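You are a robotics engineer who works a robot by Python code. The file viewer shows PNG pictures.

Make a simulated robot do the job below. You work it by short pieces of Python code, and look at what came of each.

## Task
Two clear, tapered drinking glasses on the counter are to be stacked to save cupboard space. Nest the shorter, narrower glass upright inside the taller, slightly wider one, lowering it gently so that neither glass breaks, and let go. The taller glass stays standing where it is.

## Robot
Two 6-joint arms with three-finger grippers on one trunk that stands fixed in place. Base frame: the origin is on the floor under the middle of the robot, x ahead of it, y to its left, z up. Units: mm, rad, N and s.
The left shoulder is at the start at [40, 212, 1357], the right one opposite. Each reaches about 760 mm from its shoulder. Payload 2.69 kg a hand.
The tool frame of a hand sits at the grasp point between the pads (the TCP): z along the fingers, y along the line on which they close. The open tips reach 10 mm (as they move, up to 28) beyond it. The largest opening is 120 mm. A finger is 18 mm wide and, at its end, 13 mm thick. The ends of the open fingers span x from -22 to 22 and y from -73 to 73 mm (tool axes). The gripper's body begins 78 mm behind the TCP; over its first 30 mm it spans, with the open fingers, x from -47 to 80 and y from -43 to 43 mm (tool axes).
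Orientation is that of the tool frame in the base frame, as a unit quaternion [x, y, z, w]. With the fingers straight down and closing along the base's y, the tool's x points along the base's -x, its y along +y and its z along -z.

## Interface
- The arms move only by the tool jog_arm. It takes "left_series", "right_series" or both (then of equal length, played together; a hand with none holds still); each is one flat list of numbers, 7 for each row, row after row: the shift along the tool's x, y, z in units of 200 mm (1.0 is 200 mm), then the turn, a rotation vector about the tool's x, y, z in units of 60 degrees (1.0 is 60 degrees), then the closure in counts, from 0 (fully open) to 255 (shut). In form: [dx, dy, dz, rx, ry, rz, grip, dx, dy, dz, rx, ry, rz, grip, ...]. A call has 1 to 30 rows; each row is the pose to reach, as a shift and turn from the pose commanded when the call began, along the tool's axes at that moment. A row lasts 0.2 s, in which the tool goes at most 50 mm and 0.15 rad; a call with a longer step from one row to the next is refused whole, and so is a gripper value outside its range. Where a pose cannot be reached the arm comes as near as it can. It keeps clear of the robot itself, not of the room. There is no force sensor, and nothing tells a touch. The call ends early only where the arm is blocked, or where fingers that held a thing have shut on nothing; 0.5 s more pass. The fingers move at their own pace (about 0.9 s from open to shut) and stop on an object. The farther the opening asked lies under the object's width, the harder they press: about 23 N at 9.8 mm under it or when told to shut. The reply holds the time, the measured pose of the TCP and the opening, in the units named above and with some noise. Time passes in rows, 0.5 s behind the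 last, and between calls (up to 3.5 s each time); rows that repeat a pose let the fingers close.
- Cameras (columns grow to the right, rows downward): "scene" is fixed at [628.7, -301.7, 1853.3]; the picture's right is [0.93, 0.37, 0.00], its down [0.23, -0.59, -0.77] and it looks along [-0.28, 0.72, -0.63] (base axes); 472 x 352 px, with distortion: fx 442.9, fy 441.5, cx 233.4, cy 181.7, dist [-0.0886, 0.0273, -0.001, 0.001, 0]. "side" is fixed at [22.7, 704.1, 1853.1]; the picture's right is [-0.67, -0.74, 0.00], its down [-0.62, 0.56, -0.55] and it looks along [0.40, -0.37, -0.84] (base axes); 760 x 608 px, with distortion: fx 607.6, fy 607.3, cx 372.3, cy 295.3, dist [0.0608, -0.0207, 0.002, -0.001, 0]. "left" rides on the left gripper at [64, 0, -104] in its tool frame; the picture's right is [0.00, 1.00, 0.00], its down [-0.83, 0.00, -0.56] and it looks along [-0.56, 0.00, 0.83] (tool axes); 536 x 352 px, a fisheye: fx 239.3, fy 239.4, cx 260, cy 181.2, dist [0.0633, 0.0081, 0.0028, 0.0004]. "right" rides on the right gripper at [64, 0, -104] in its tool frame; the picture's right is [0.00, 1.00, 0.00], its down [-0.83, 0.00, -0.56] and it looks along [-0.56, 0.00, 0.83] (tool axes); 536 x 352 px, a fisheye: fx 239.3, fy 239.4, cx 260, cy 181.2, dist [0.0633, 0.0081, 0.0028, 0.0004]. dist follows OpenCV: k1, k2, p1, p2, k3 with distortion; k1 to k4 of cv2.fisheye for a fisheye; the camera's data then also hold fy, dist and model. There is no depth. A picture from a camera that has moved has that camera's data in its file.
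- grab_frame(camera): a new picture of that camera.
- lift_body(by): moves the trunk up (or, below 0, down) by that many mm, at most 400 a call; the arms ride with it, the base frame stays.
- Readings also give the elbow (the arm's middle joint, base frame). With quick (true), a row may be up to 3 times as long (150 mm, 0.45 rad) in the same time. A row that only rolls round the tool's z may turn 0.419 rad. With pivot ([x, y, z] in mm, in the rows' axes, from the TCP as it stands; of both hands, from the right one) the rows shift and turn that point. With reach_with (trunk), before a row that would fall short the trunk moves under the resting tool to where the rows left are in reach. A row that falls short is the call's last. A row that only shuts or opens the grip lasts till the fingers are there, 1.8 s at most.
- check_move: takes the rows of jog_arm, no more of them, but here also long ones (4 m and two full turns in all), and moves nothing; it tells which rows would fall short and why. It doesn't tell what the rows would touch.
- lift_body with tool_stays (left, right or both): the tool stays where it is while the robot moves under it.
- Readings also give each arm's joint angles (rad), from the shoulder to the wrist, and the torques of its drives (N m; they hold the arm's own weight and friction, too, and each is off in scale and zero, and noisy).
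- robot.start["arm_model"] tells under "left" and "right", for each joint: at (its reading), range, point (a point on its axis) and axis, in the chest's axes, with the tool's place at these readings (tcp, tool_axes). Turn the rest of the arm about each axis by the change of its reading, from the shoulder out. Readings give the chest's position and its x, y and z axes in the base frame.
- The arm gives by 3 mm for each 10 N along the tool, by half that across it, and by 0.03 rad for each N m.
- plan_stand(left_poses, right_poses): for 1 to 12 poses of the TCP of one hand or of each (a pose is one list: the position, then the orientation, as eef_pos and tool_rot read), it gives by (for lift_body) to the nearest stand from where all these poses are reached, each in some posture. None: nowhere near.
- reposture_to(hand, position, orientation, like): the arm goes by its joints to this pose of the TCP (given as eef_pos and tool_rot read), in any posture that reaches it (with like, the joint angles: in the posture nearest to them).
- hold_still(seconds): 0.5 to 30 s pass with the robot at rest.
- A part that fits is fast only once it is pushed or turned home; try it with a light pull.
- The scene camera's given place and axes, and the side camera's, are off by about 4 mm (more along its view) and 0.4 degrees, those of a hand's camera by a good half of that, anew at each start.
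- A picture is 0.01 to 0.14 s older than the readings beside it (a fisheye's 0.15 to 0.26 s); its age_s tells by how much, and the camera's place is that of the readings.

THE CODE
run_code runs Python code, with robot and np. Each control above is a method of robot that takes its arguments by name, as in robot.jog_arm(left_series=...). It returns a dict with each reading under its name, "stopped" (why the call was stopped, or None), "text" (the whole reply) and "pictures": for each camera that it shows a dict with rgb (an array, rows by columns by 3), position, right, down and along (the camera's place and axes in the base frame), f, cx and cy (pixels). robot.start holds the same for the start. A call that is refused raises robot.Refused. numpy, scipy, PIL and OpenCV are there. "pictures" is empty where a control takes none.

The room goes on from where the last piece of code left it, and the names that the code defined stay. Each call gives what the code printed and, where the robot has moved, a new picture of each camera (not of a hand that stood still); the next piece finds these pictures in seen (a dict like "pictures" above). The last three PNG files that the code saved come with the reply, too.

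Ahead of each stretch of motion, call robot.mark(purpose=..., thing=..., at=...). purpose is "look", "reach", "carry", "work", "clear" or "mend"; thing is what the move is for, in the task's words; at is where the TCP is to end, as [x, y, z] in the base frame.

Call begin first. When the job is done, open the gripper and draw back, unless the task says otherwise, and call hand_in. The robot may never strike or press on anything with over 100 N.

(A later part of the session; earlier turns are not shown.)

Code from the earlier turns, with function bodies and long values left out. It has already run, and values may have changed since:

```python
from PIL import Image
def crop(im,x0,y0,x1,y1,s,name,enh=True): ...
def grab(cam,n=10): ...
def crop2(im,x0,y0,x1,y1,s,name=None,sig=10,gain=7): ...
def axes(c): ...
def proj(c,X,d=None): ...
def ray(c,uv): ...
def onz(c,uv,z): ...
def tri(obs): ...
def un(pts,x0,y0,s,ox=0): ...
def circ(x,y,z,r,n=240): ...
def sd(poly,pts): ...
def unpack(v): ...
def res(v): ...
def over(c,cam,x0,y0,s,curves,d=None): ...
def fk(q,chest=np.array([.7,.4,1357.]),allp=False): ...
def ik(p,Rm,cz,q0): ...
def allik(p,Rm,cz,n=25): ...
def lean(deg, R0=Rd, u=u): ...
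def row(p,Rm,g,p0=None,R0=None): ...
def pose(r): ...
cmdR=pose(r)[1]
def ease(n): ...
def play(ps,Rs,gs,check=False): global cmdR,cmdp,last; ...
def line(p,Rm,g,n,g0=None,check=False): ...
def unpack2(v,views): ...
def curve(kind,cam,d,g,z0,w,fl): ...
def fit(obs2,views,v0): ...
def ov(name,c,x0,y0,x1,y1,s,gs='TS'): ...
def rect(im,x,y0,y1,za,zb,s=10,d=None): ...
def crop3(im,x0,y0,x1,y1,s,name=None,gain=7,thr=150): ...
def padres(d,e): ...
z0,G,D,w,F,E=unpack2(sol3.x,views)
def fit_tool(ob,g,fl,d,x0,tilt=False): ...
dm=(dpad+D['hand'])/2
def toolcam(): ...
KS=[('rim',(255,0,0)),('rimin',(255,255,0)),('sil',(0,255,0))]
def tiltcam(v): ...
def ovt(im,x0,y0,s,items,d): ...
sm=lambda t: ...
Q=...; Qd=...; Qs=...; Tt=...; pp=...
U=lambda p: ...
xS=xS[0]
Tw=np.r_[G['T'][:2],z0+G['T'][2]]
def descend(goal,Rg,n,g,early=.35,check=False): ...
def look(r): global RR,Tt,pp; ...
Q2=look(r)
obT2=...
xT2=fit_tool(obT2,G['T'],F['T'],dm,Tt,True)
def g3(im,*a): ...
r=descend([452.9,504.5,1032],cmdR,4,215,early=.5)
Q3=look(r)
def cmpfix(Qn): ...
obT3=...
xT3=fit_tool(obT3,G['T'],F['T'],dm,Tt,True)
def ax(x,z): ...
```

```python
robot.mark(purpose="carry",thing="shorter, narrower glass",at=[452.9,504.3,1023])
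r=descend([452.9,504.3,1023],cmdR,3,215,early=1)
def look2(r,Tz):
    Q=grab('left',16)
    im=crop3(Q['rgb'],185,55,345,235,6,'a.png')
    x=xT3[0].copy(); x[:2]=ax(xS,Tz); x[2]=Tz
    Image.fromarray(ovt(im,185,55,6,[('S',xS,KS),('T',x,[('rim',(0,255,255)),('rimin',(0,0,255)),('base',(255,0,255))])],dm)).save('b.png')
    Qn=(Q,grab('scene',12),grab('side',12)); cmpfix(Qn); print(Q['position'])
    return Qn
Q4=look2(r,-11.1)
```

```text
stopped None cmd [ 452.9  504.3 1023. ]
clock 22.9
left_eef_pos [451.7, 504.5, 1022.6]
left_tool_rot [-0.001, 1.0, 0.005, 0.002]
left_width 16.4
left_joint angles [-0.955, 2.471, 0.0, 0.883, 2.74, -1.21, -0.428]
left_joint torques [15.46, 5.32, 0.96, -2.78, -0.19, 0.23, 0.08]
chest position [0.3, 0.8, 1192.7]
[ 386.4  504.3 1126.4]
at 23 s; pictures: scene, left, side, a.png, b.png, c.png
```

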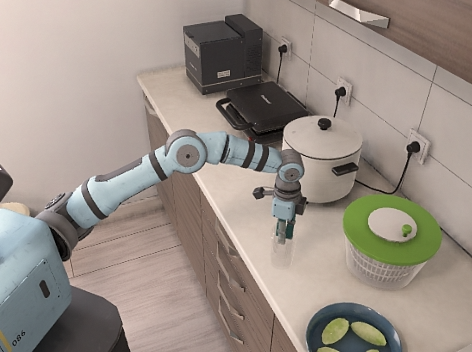

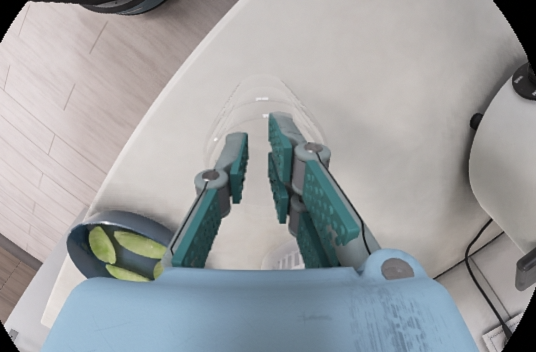

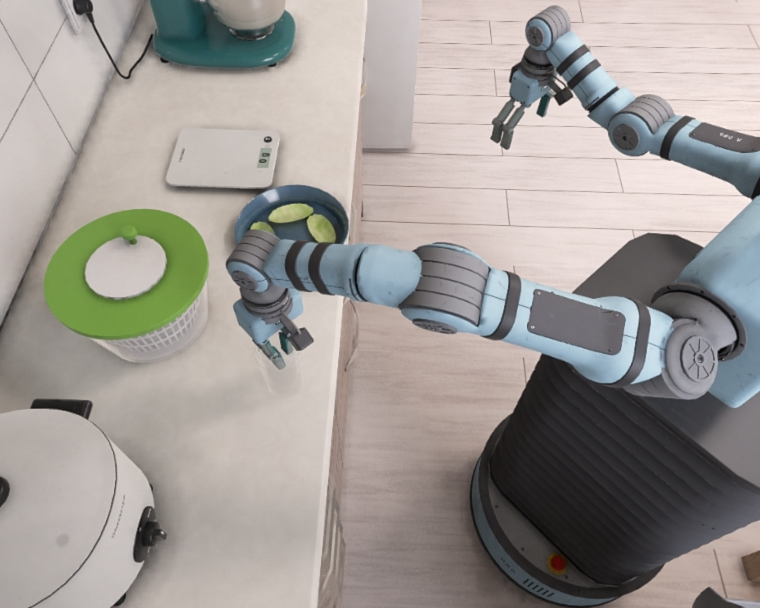

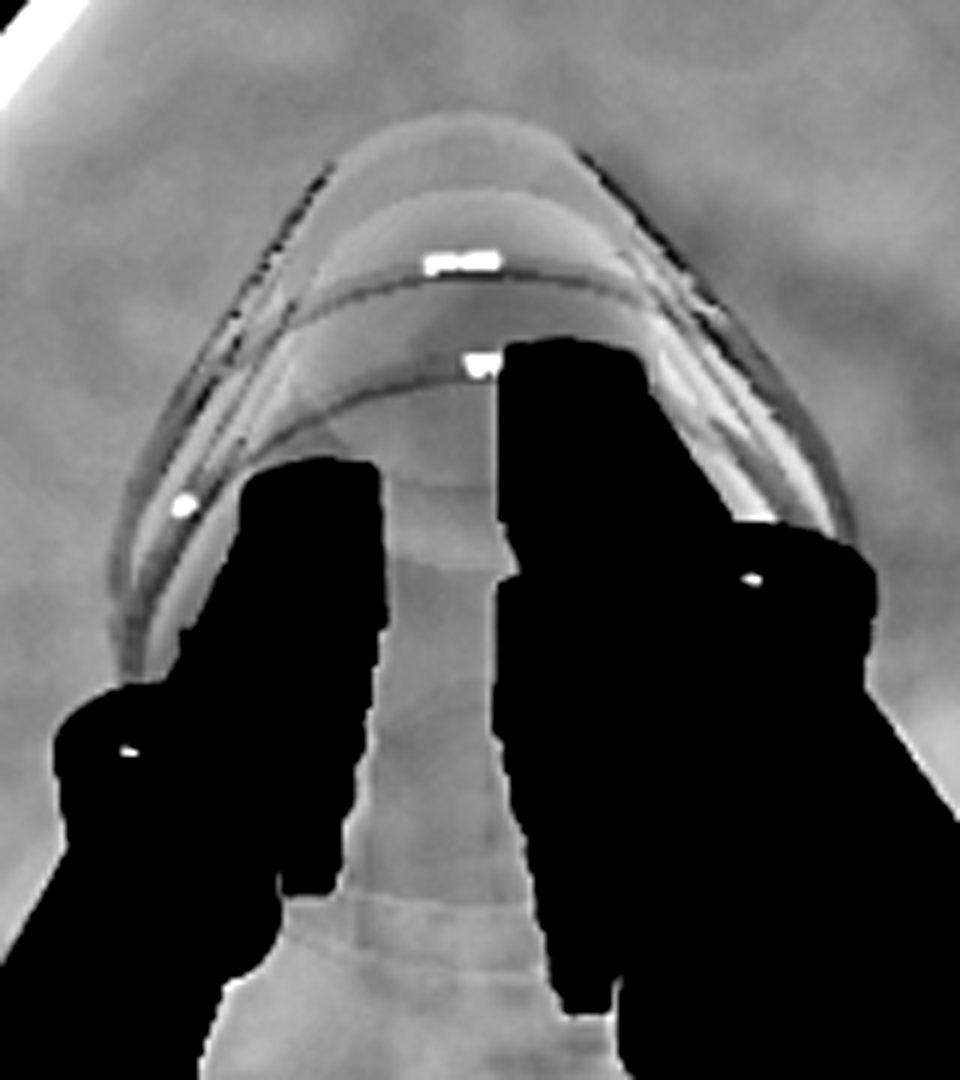

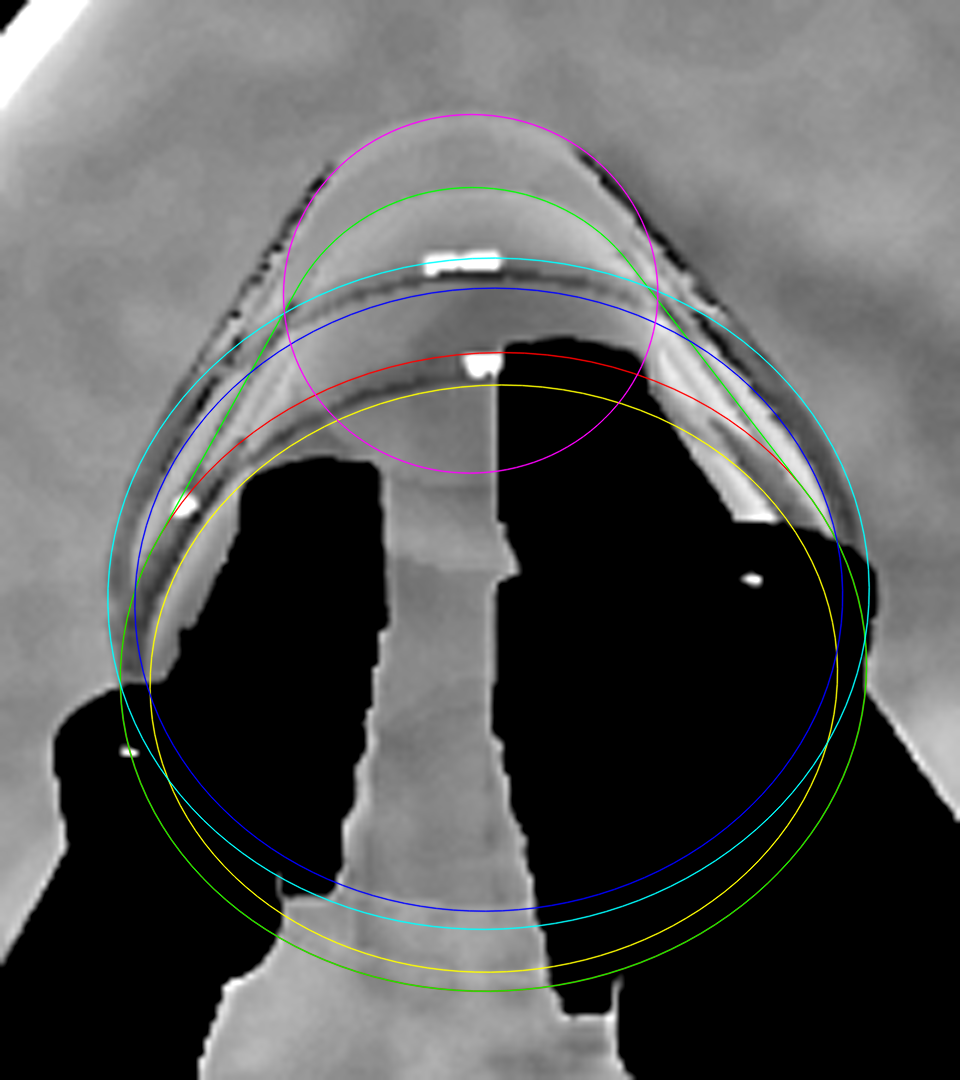

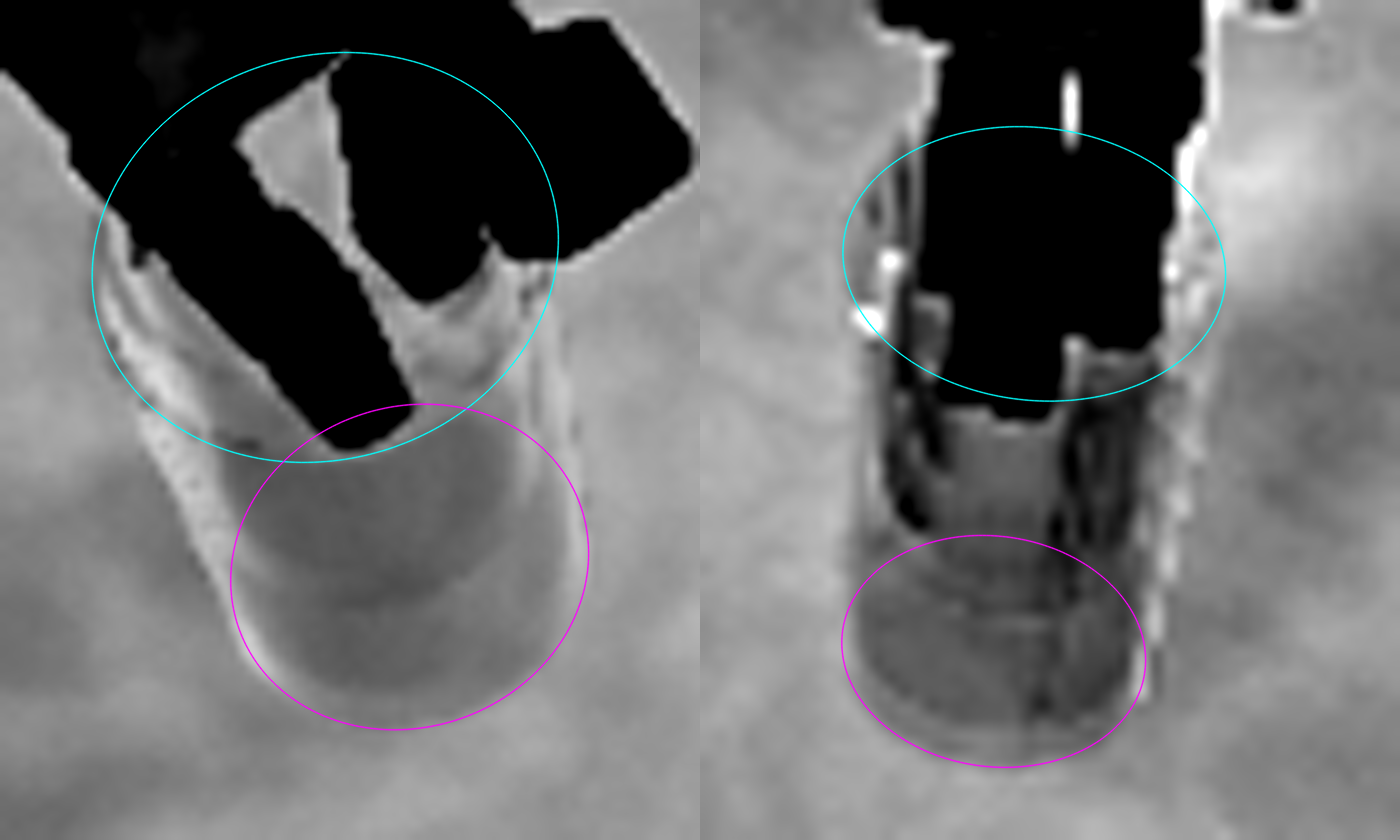

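```python
robot.mark(purpose="carry",thing="shorter, narrower glass",at=[452.5,504.2,1016])
r=descend([452.5,504.2,1016],cmdR,2,215,early=1)
Q5=look2(r,-4.3)
```

```text
stopped None cmd [ 452.5  504.2 1016. ]
clock 23.7
left_eef_pos [450.8, 503.3, 1016.5]
left_tool_rot [0.0, 1.0, 0.005, 0.002]
left_width 15.9
left_joint angles [-0.965, 2.47, 0.0, 0.894, 2.744, -1.192, -0.428]
left_joint torques [14.09, 4.69, 0.94, -2.25, -0.05, 0.28, 0.08]
chest position [0.1, 1.1, 1191.5]
[ 386.3  502.9 1120.6]
at 24 s; pictures: scene, left, side, a.png, b.png, c.png
```

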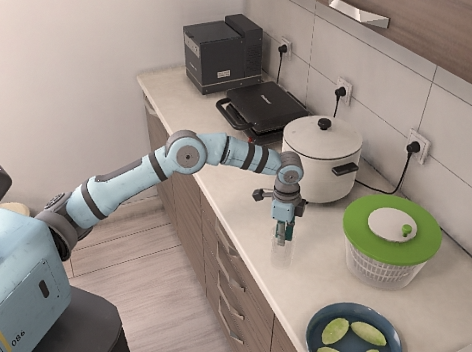

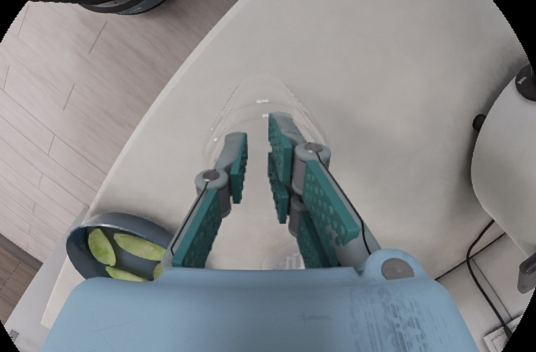

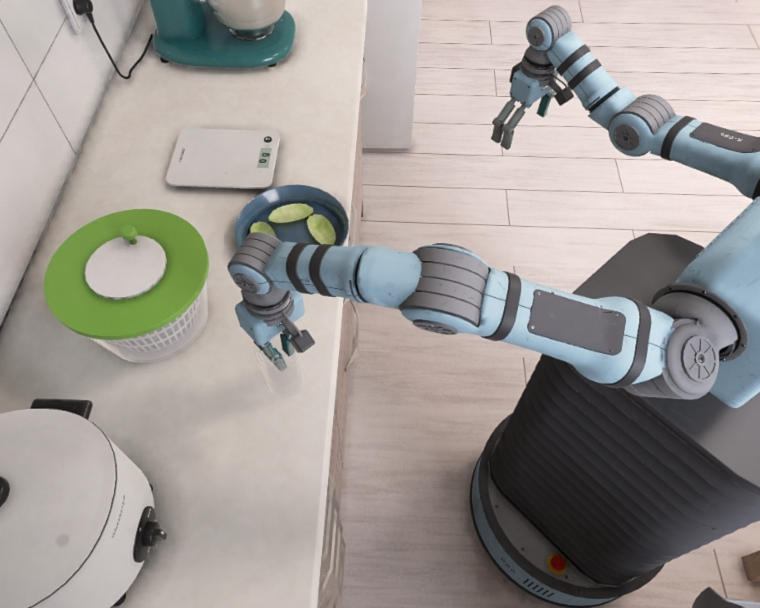

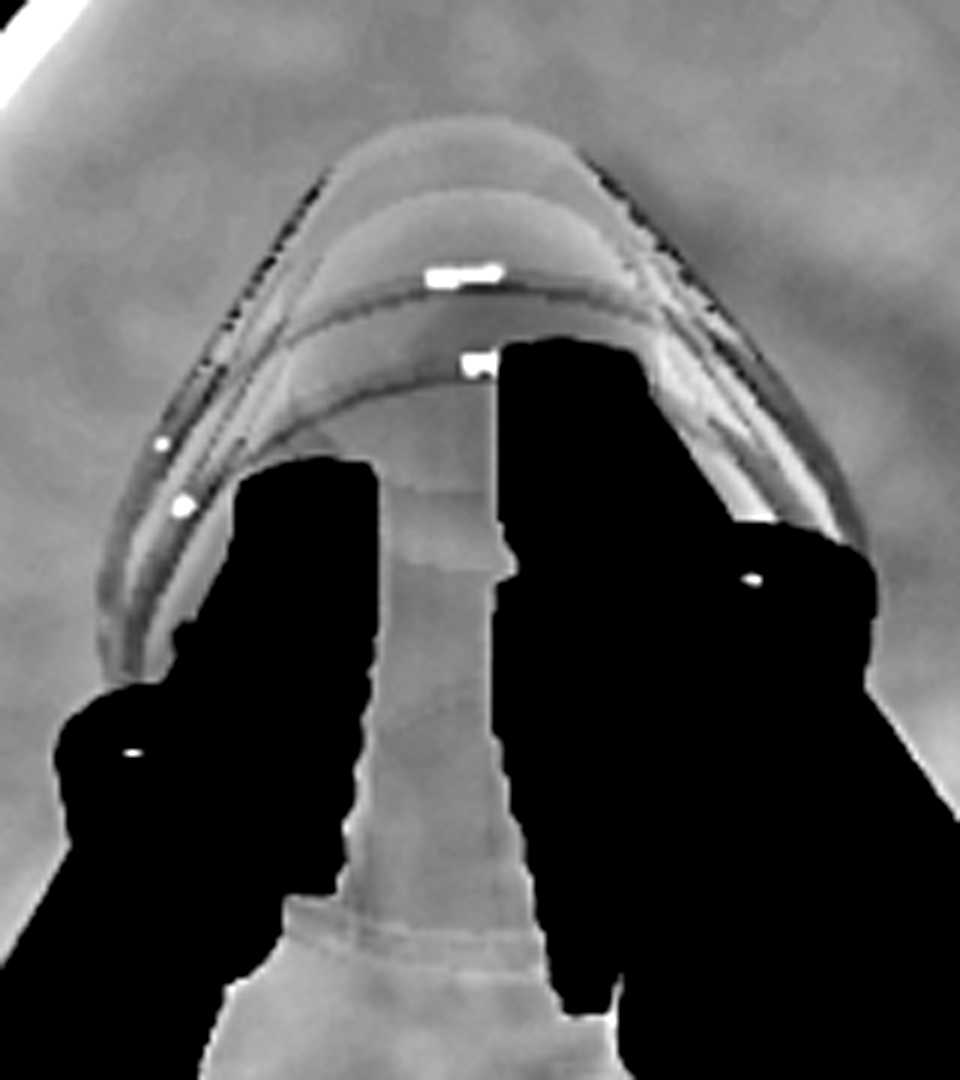

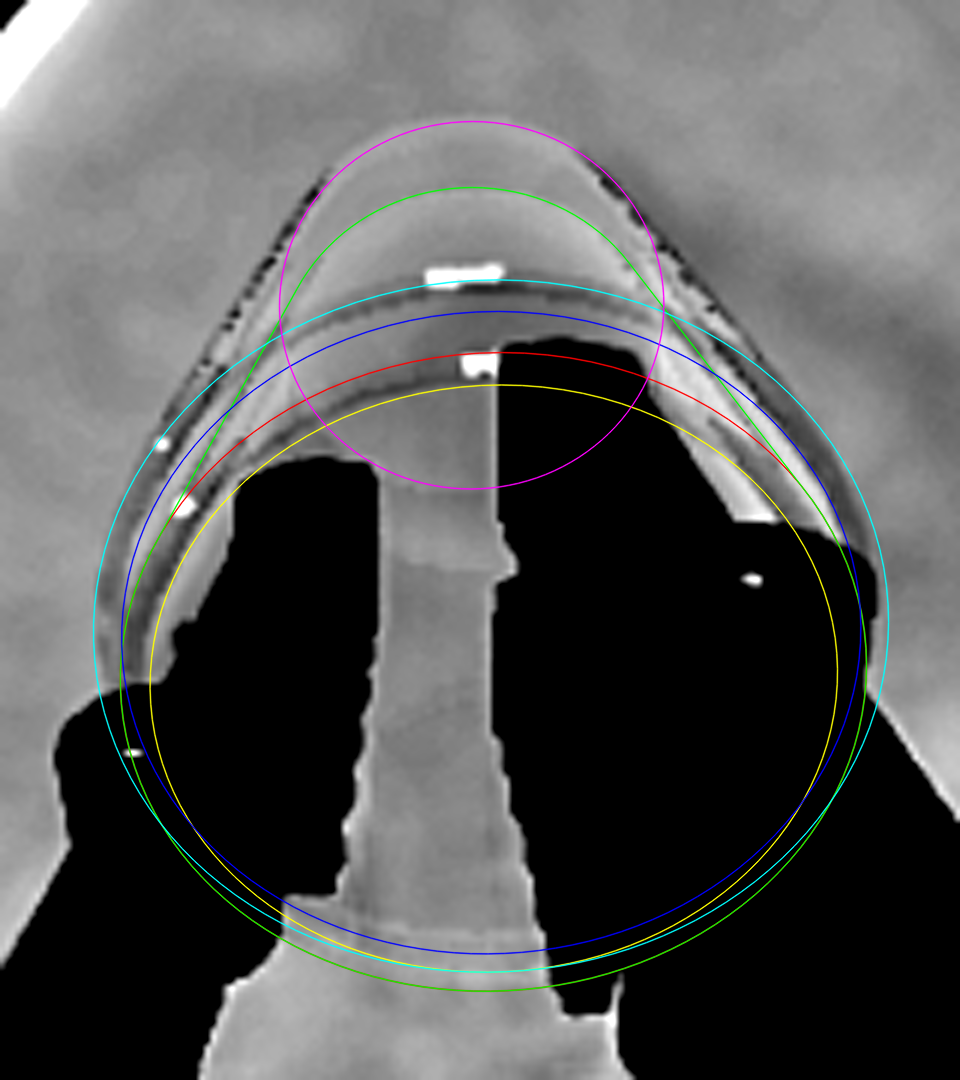

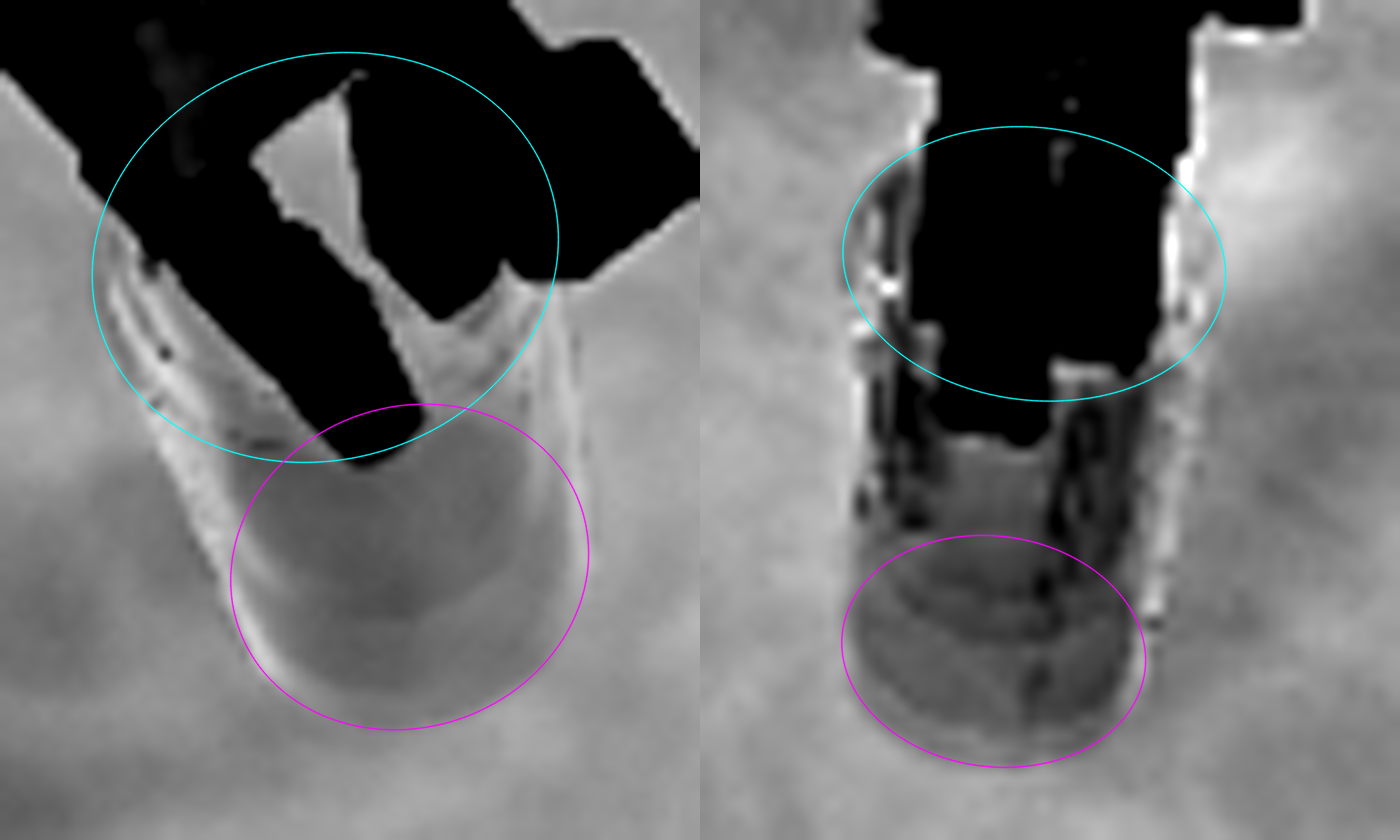

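```python
obT5=[('rim',U([(96,620),(102,555),(122,495),(165,425),(775,378),(820,440),(853,500),(868,545),(102,675),(560,270),(420,948),(490,953)])),
('rimin',U([(127,570),(145,505),(185,440),(240,382),(320,333),(390,307),(470,295),(540,298),(620,315),(700,362),(760,418),(810,485),(835,530),(390,925),(450,932),(510,933)])),
('base',U([(360,145),(410,120),(470,113),(525,120),(570,143)])),
('sil',U([(315,178),(275,238),(230,312),(602,168),(655,228),(710,296)]))]
xT5=fit_tool(obT5,G['T'],F['T'],dm,[1.4,3,-6],True); print(xT5)
for z in [-7,-84]: print(z,ax(xT5[0],z)-ax(xS,z))
robot.mark(purpose="carry",thing="shorter, narrower glass",at=[453.4,505.0,1014])
r=descend([453.4,505.0,1014],cmdR,2,215,early=.5)
Q6=look2(r,xT5[0][2])
```

```text
(array([ 1.4308,  2.9429, -7.207 , -0.0113,  0.0175]), np.float64(13.566819156099044), array([0.1327, 0.1048, 0.32  , 0.0033, 0.0022]))
-7 [-0.2503 -0.5176]
-84 [-0.6993 -0.2069]
stopped None cmd [ 453.4  505.  1014. ]
clock 24.4
left_eef_pos [452.0, 503.2, 1013.1]
left_tool_rot [0.0, 1.0, 0.005, 0.002]
left_width 16.4
left_joint angles [-0.976, 2.47, 0.0, 0.888, 2.751, -1.189, -0.431]
left_joint torques [14.62, 4.7, 0.99, -2.97, -0.21, 0.4, 0.08]
chest position [0.3, 1.0, 1191.5]
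[ 387.7  503.7 1117.7]
at 24 s; pictures: scene, left, side, a.png, b.png, c.png
```

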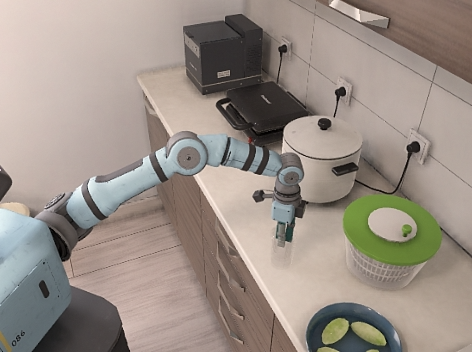

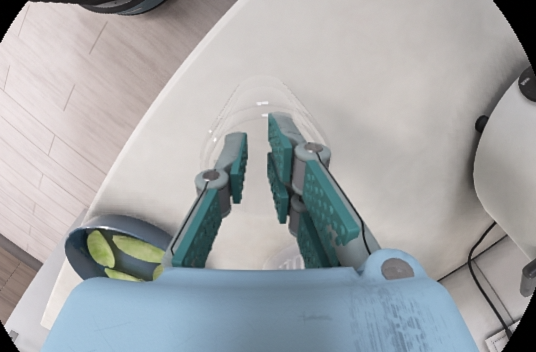

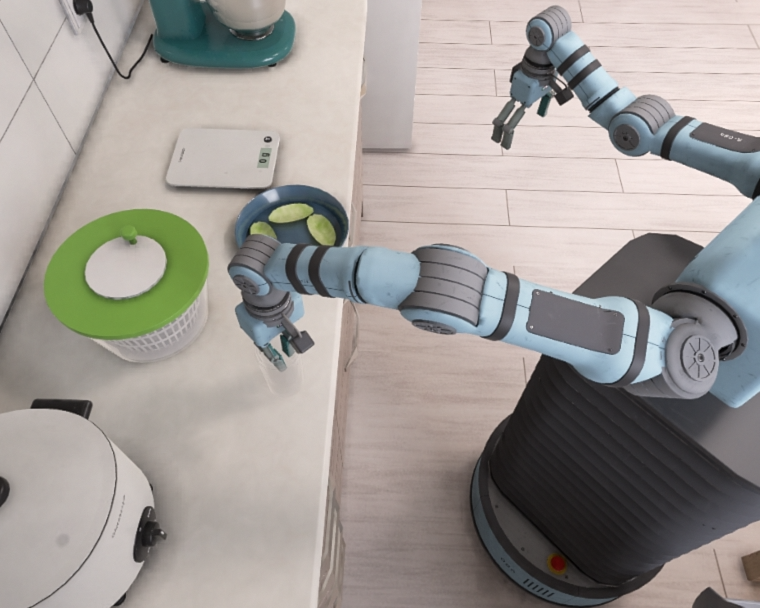

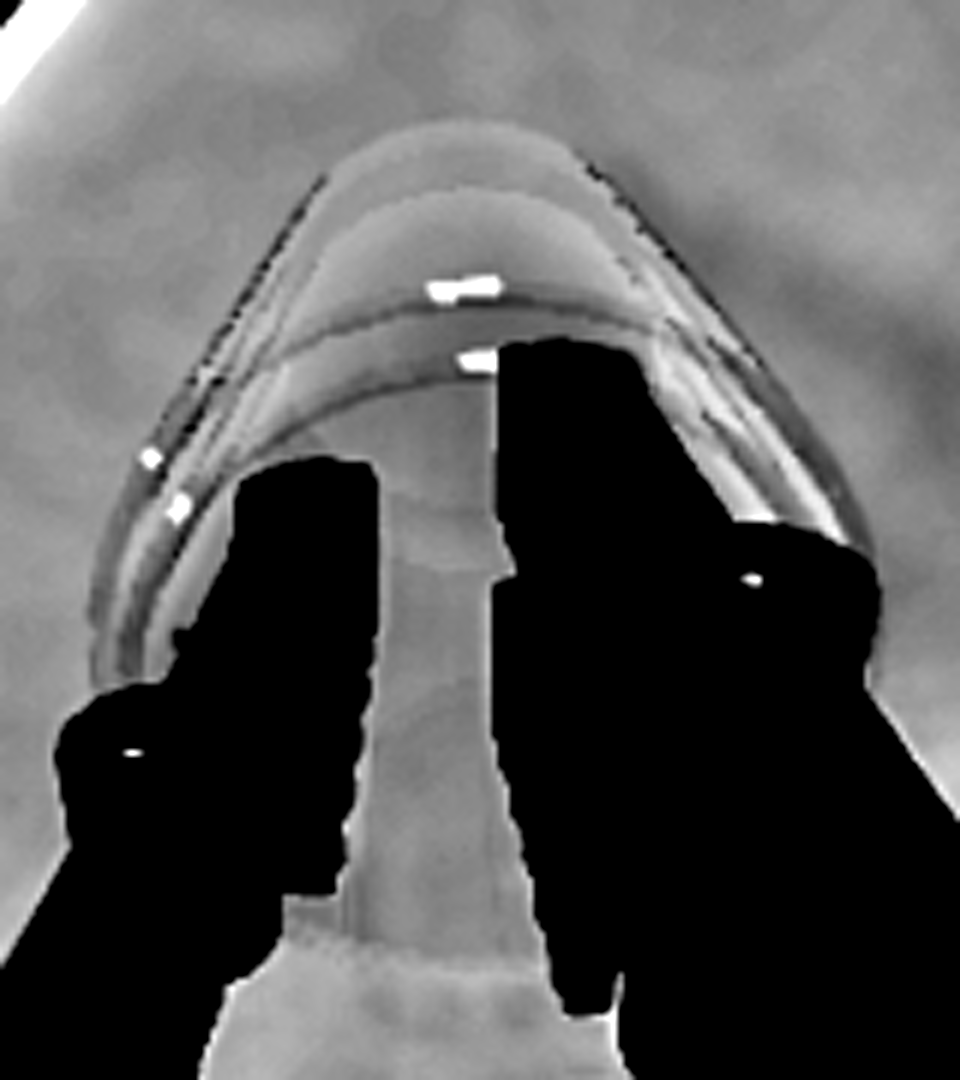

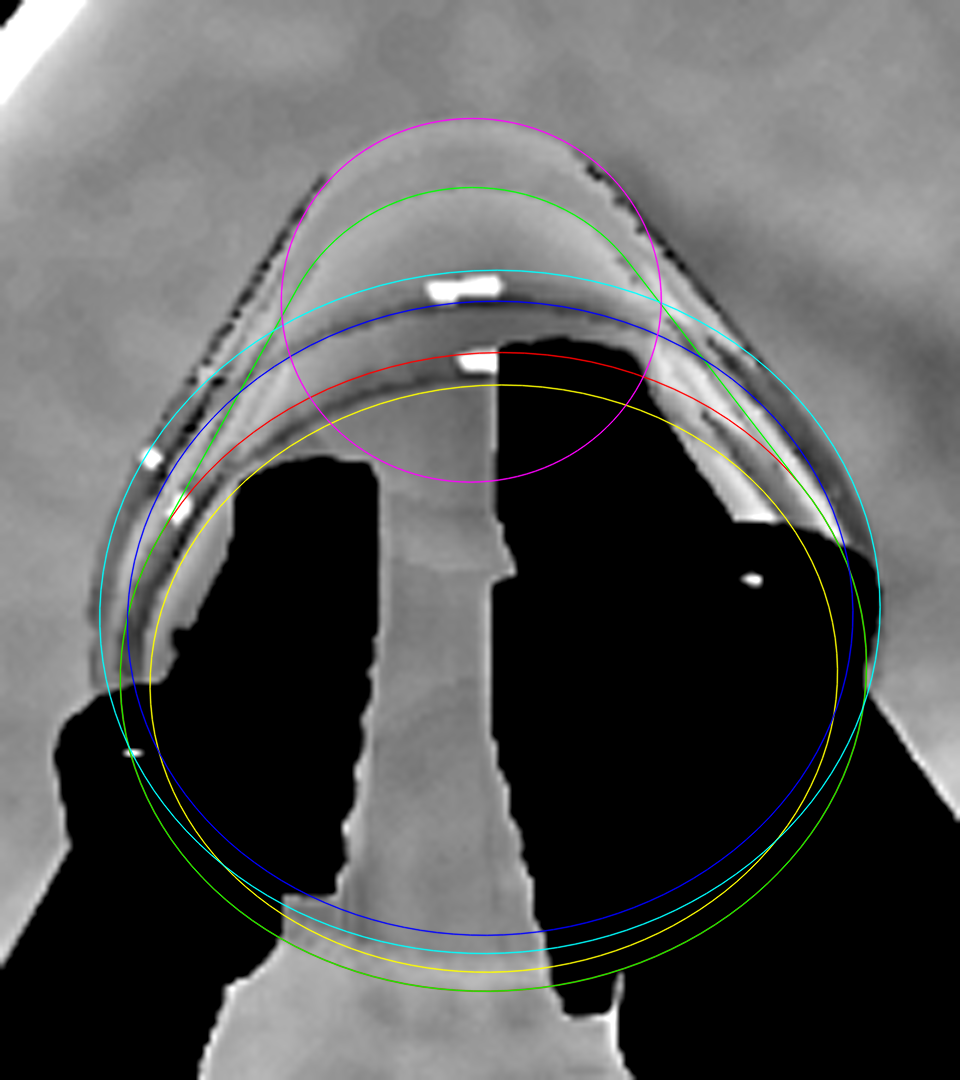

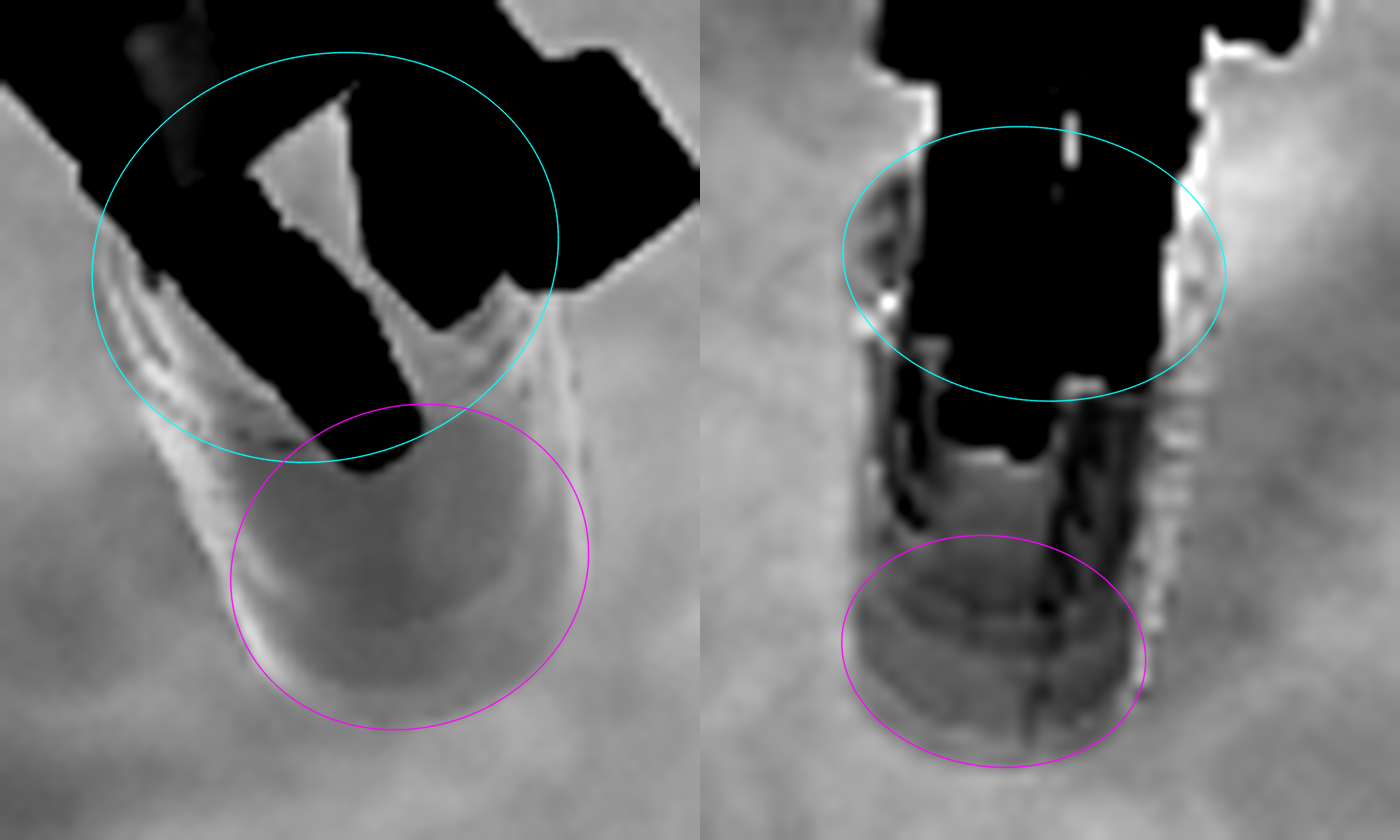

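```python
robot.mark(purpose="carry",thing="shorter, narrower glass",at=[453.7,505.6,1009])
r=descend([453.7,505.6,1009],cmdR,2,215,early=.5)
Q7=look2(r,1.3)
```

```text
stopped None cmd [ 453.7  505.6 1009. ]
clock 25.0
left_eef_pos [451.6, 505.5, 1011.4]
left_tool_rot [-0.002, 1.0, 0.005, 0.003]
left_width 16.4
left_joint angles [-0.986, 2.468, 0.0, 0.881, 2.756, -1.183, -0.436]
left_joint torques [11.82, 4.4, 0.91, -2.01, -0.45, 0.68, 0.11]
chest position [0.7, -0.9, 1191.6]
[ 388.5  502.8 1115.1]
at 25 s; pictures: scene, side, a.png, b.png, c.png
```

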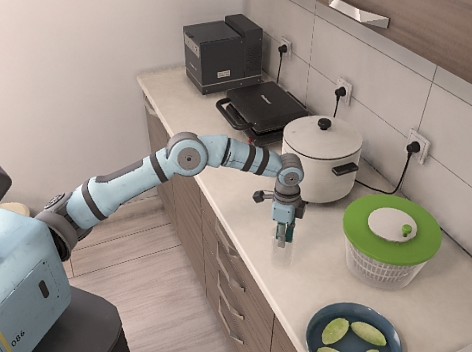

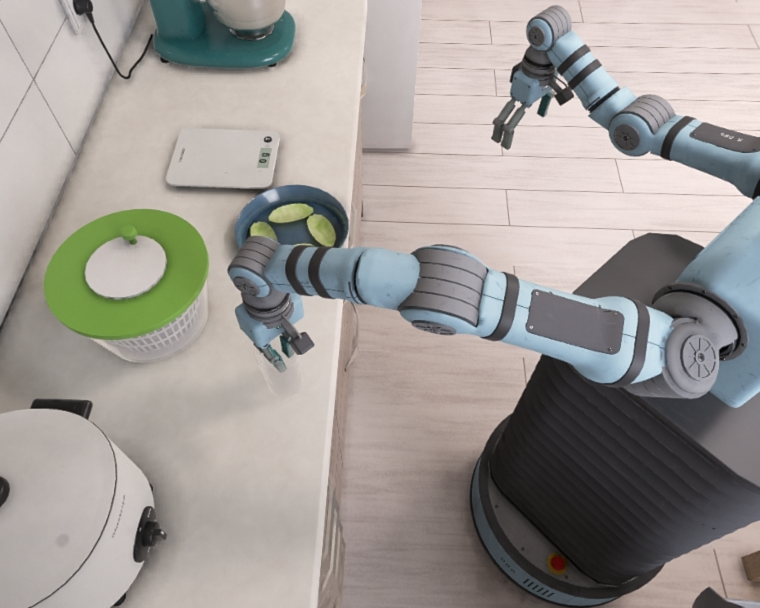

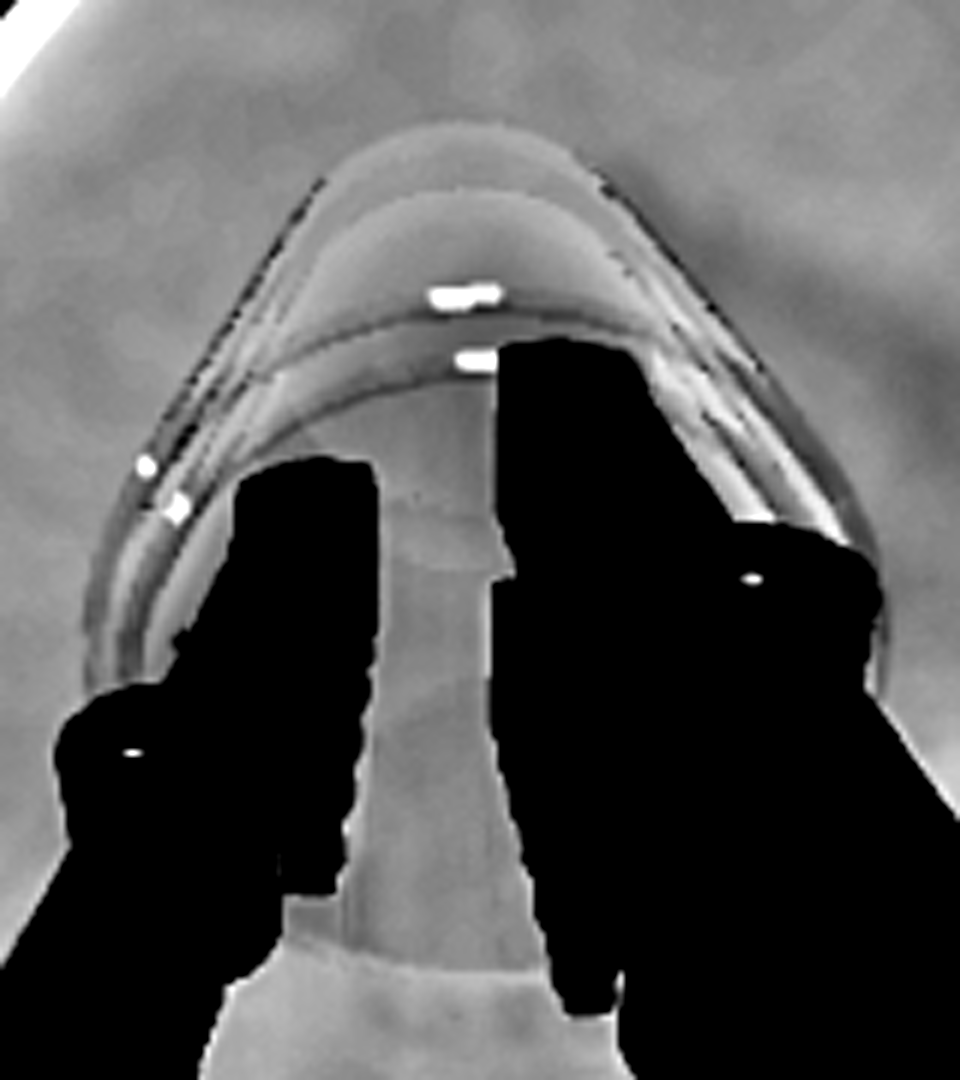

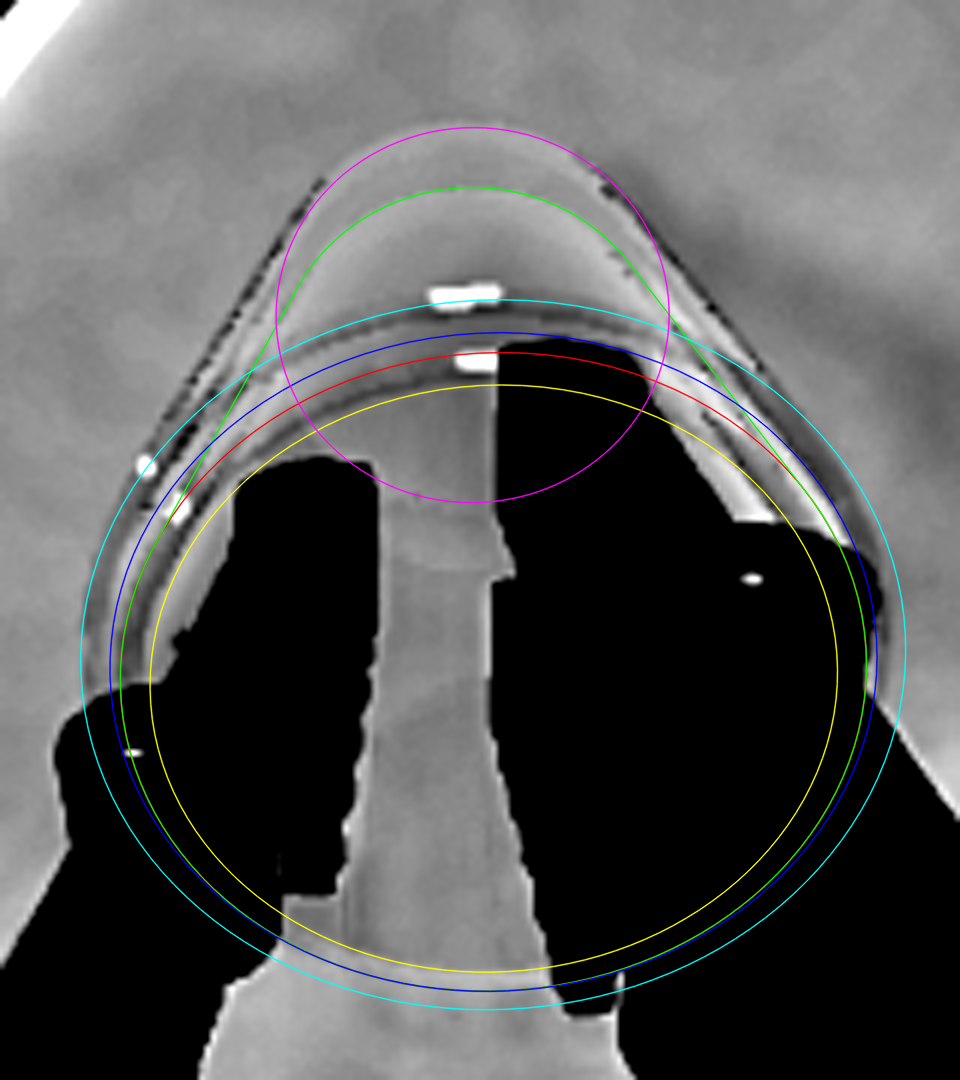

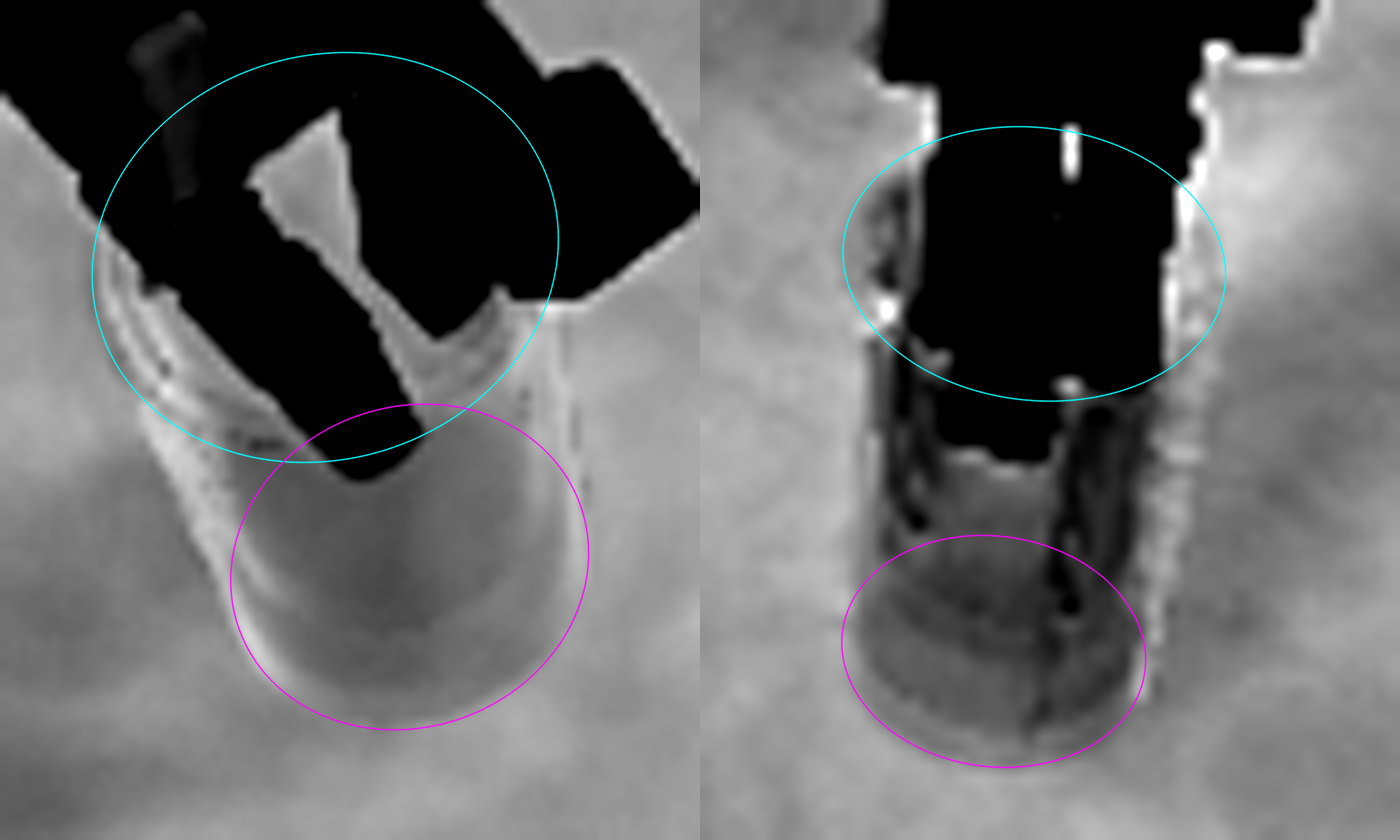

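```python
robot.mark(purpose="clear",thing="shorter, narrower glass",at=[452.7,504.7,1011])
p=np.array([452.7,504.7,1011])
r=play([p,p],[cmdR]*2,[226,243])
Q8=look2(r,-1.5)
```

```text
stopped None cmd [ 452.7  504.7 1011. ]
clock 26.0
left_eef_pos [451.6, 503.8, 1011.3]
left_tool_rot [-0.002, 1.0, 0.005, 0.003]
left_width 6.6
left_joint angles [-0.974, 2.466, 0.0, 0.901, 2.745, -1.175, -0.428]
left_joint torques [13.9, 5.47, 0.97, -2.79, -0.01, -0.08, 0.04]
chest position [0.4, -0.7, 1192.5]
[ 386.2  503.  1114.6]
at 26 s; pictures: scene, left, side, a.png, b.png, c.png
```

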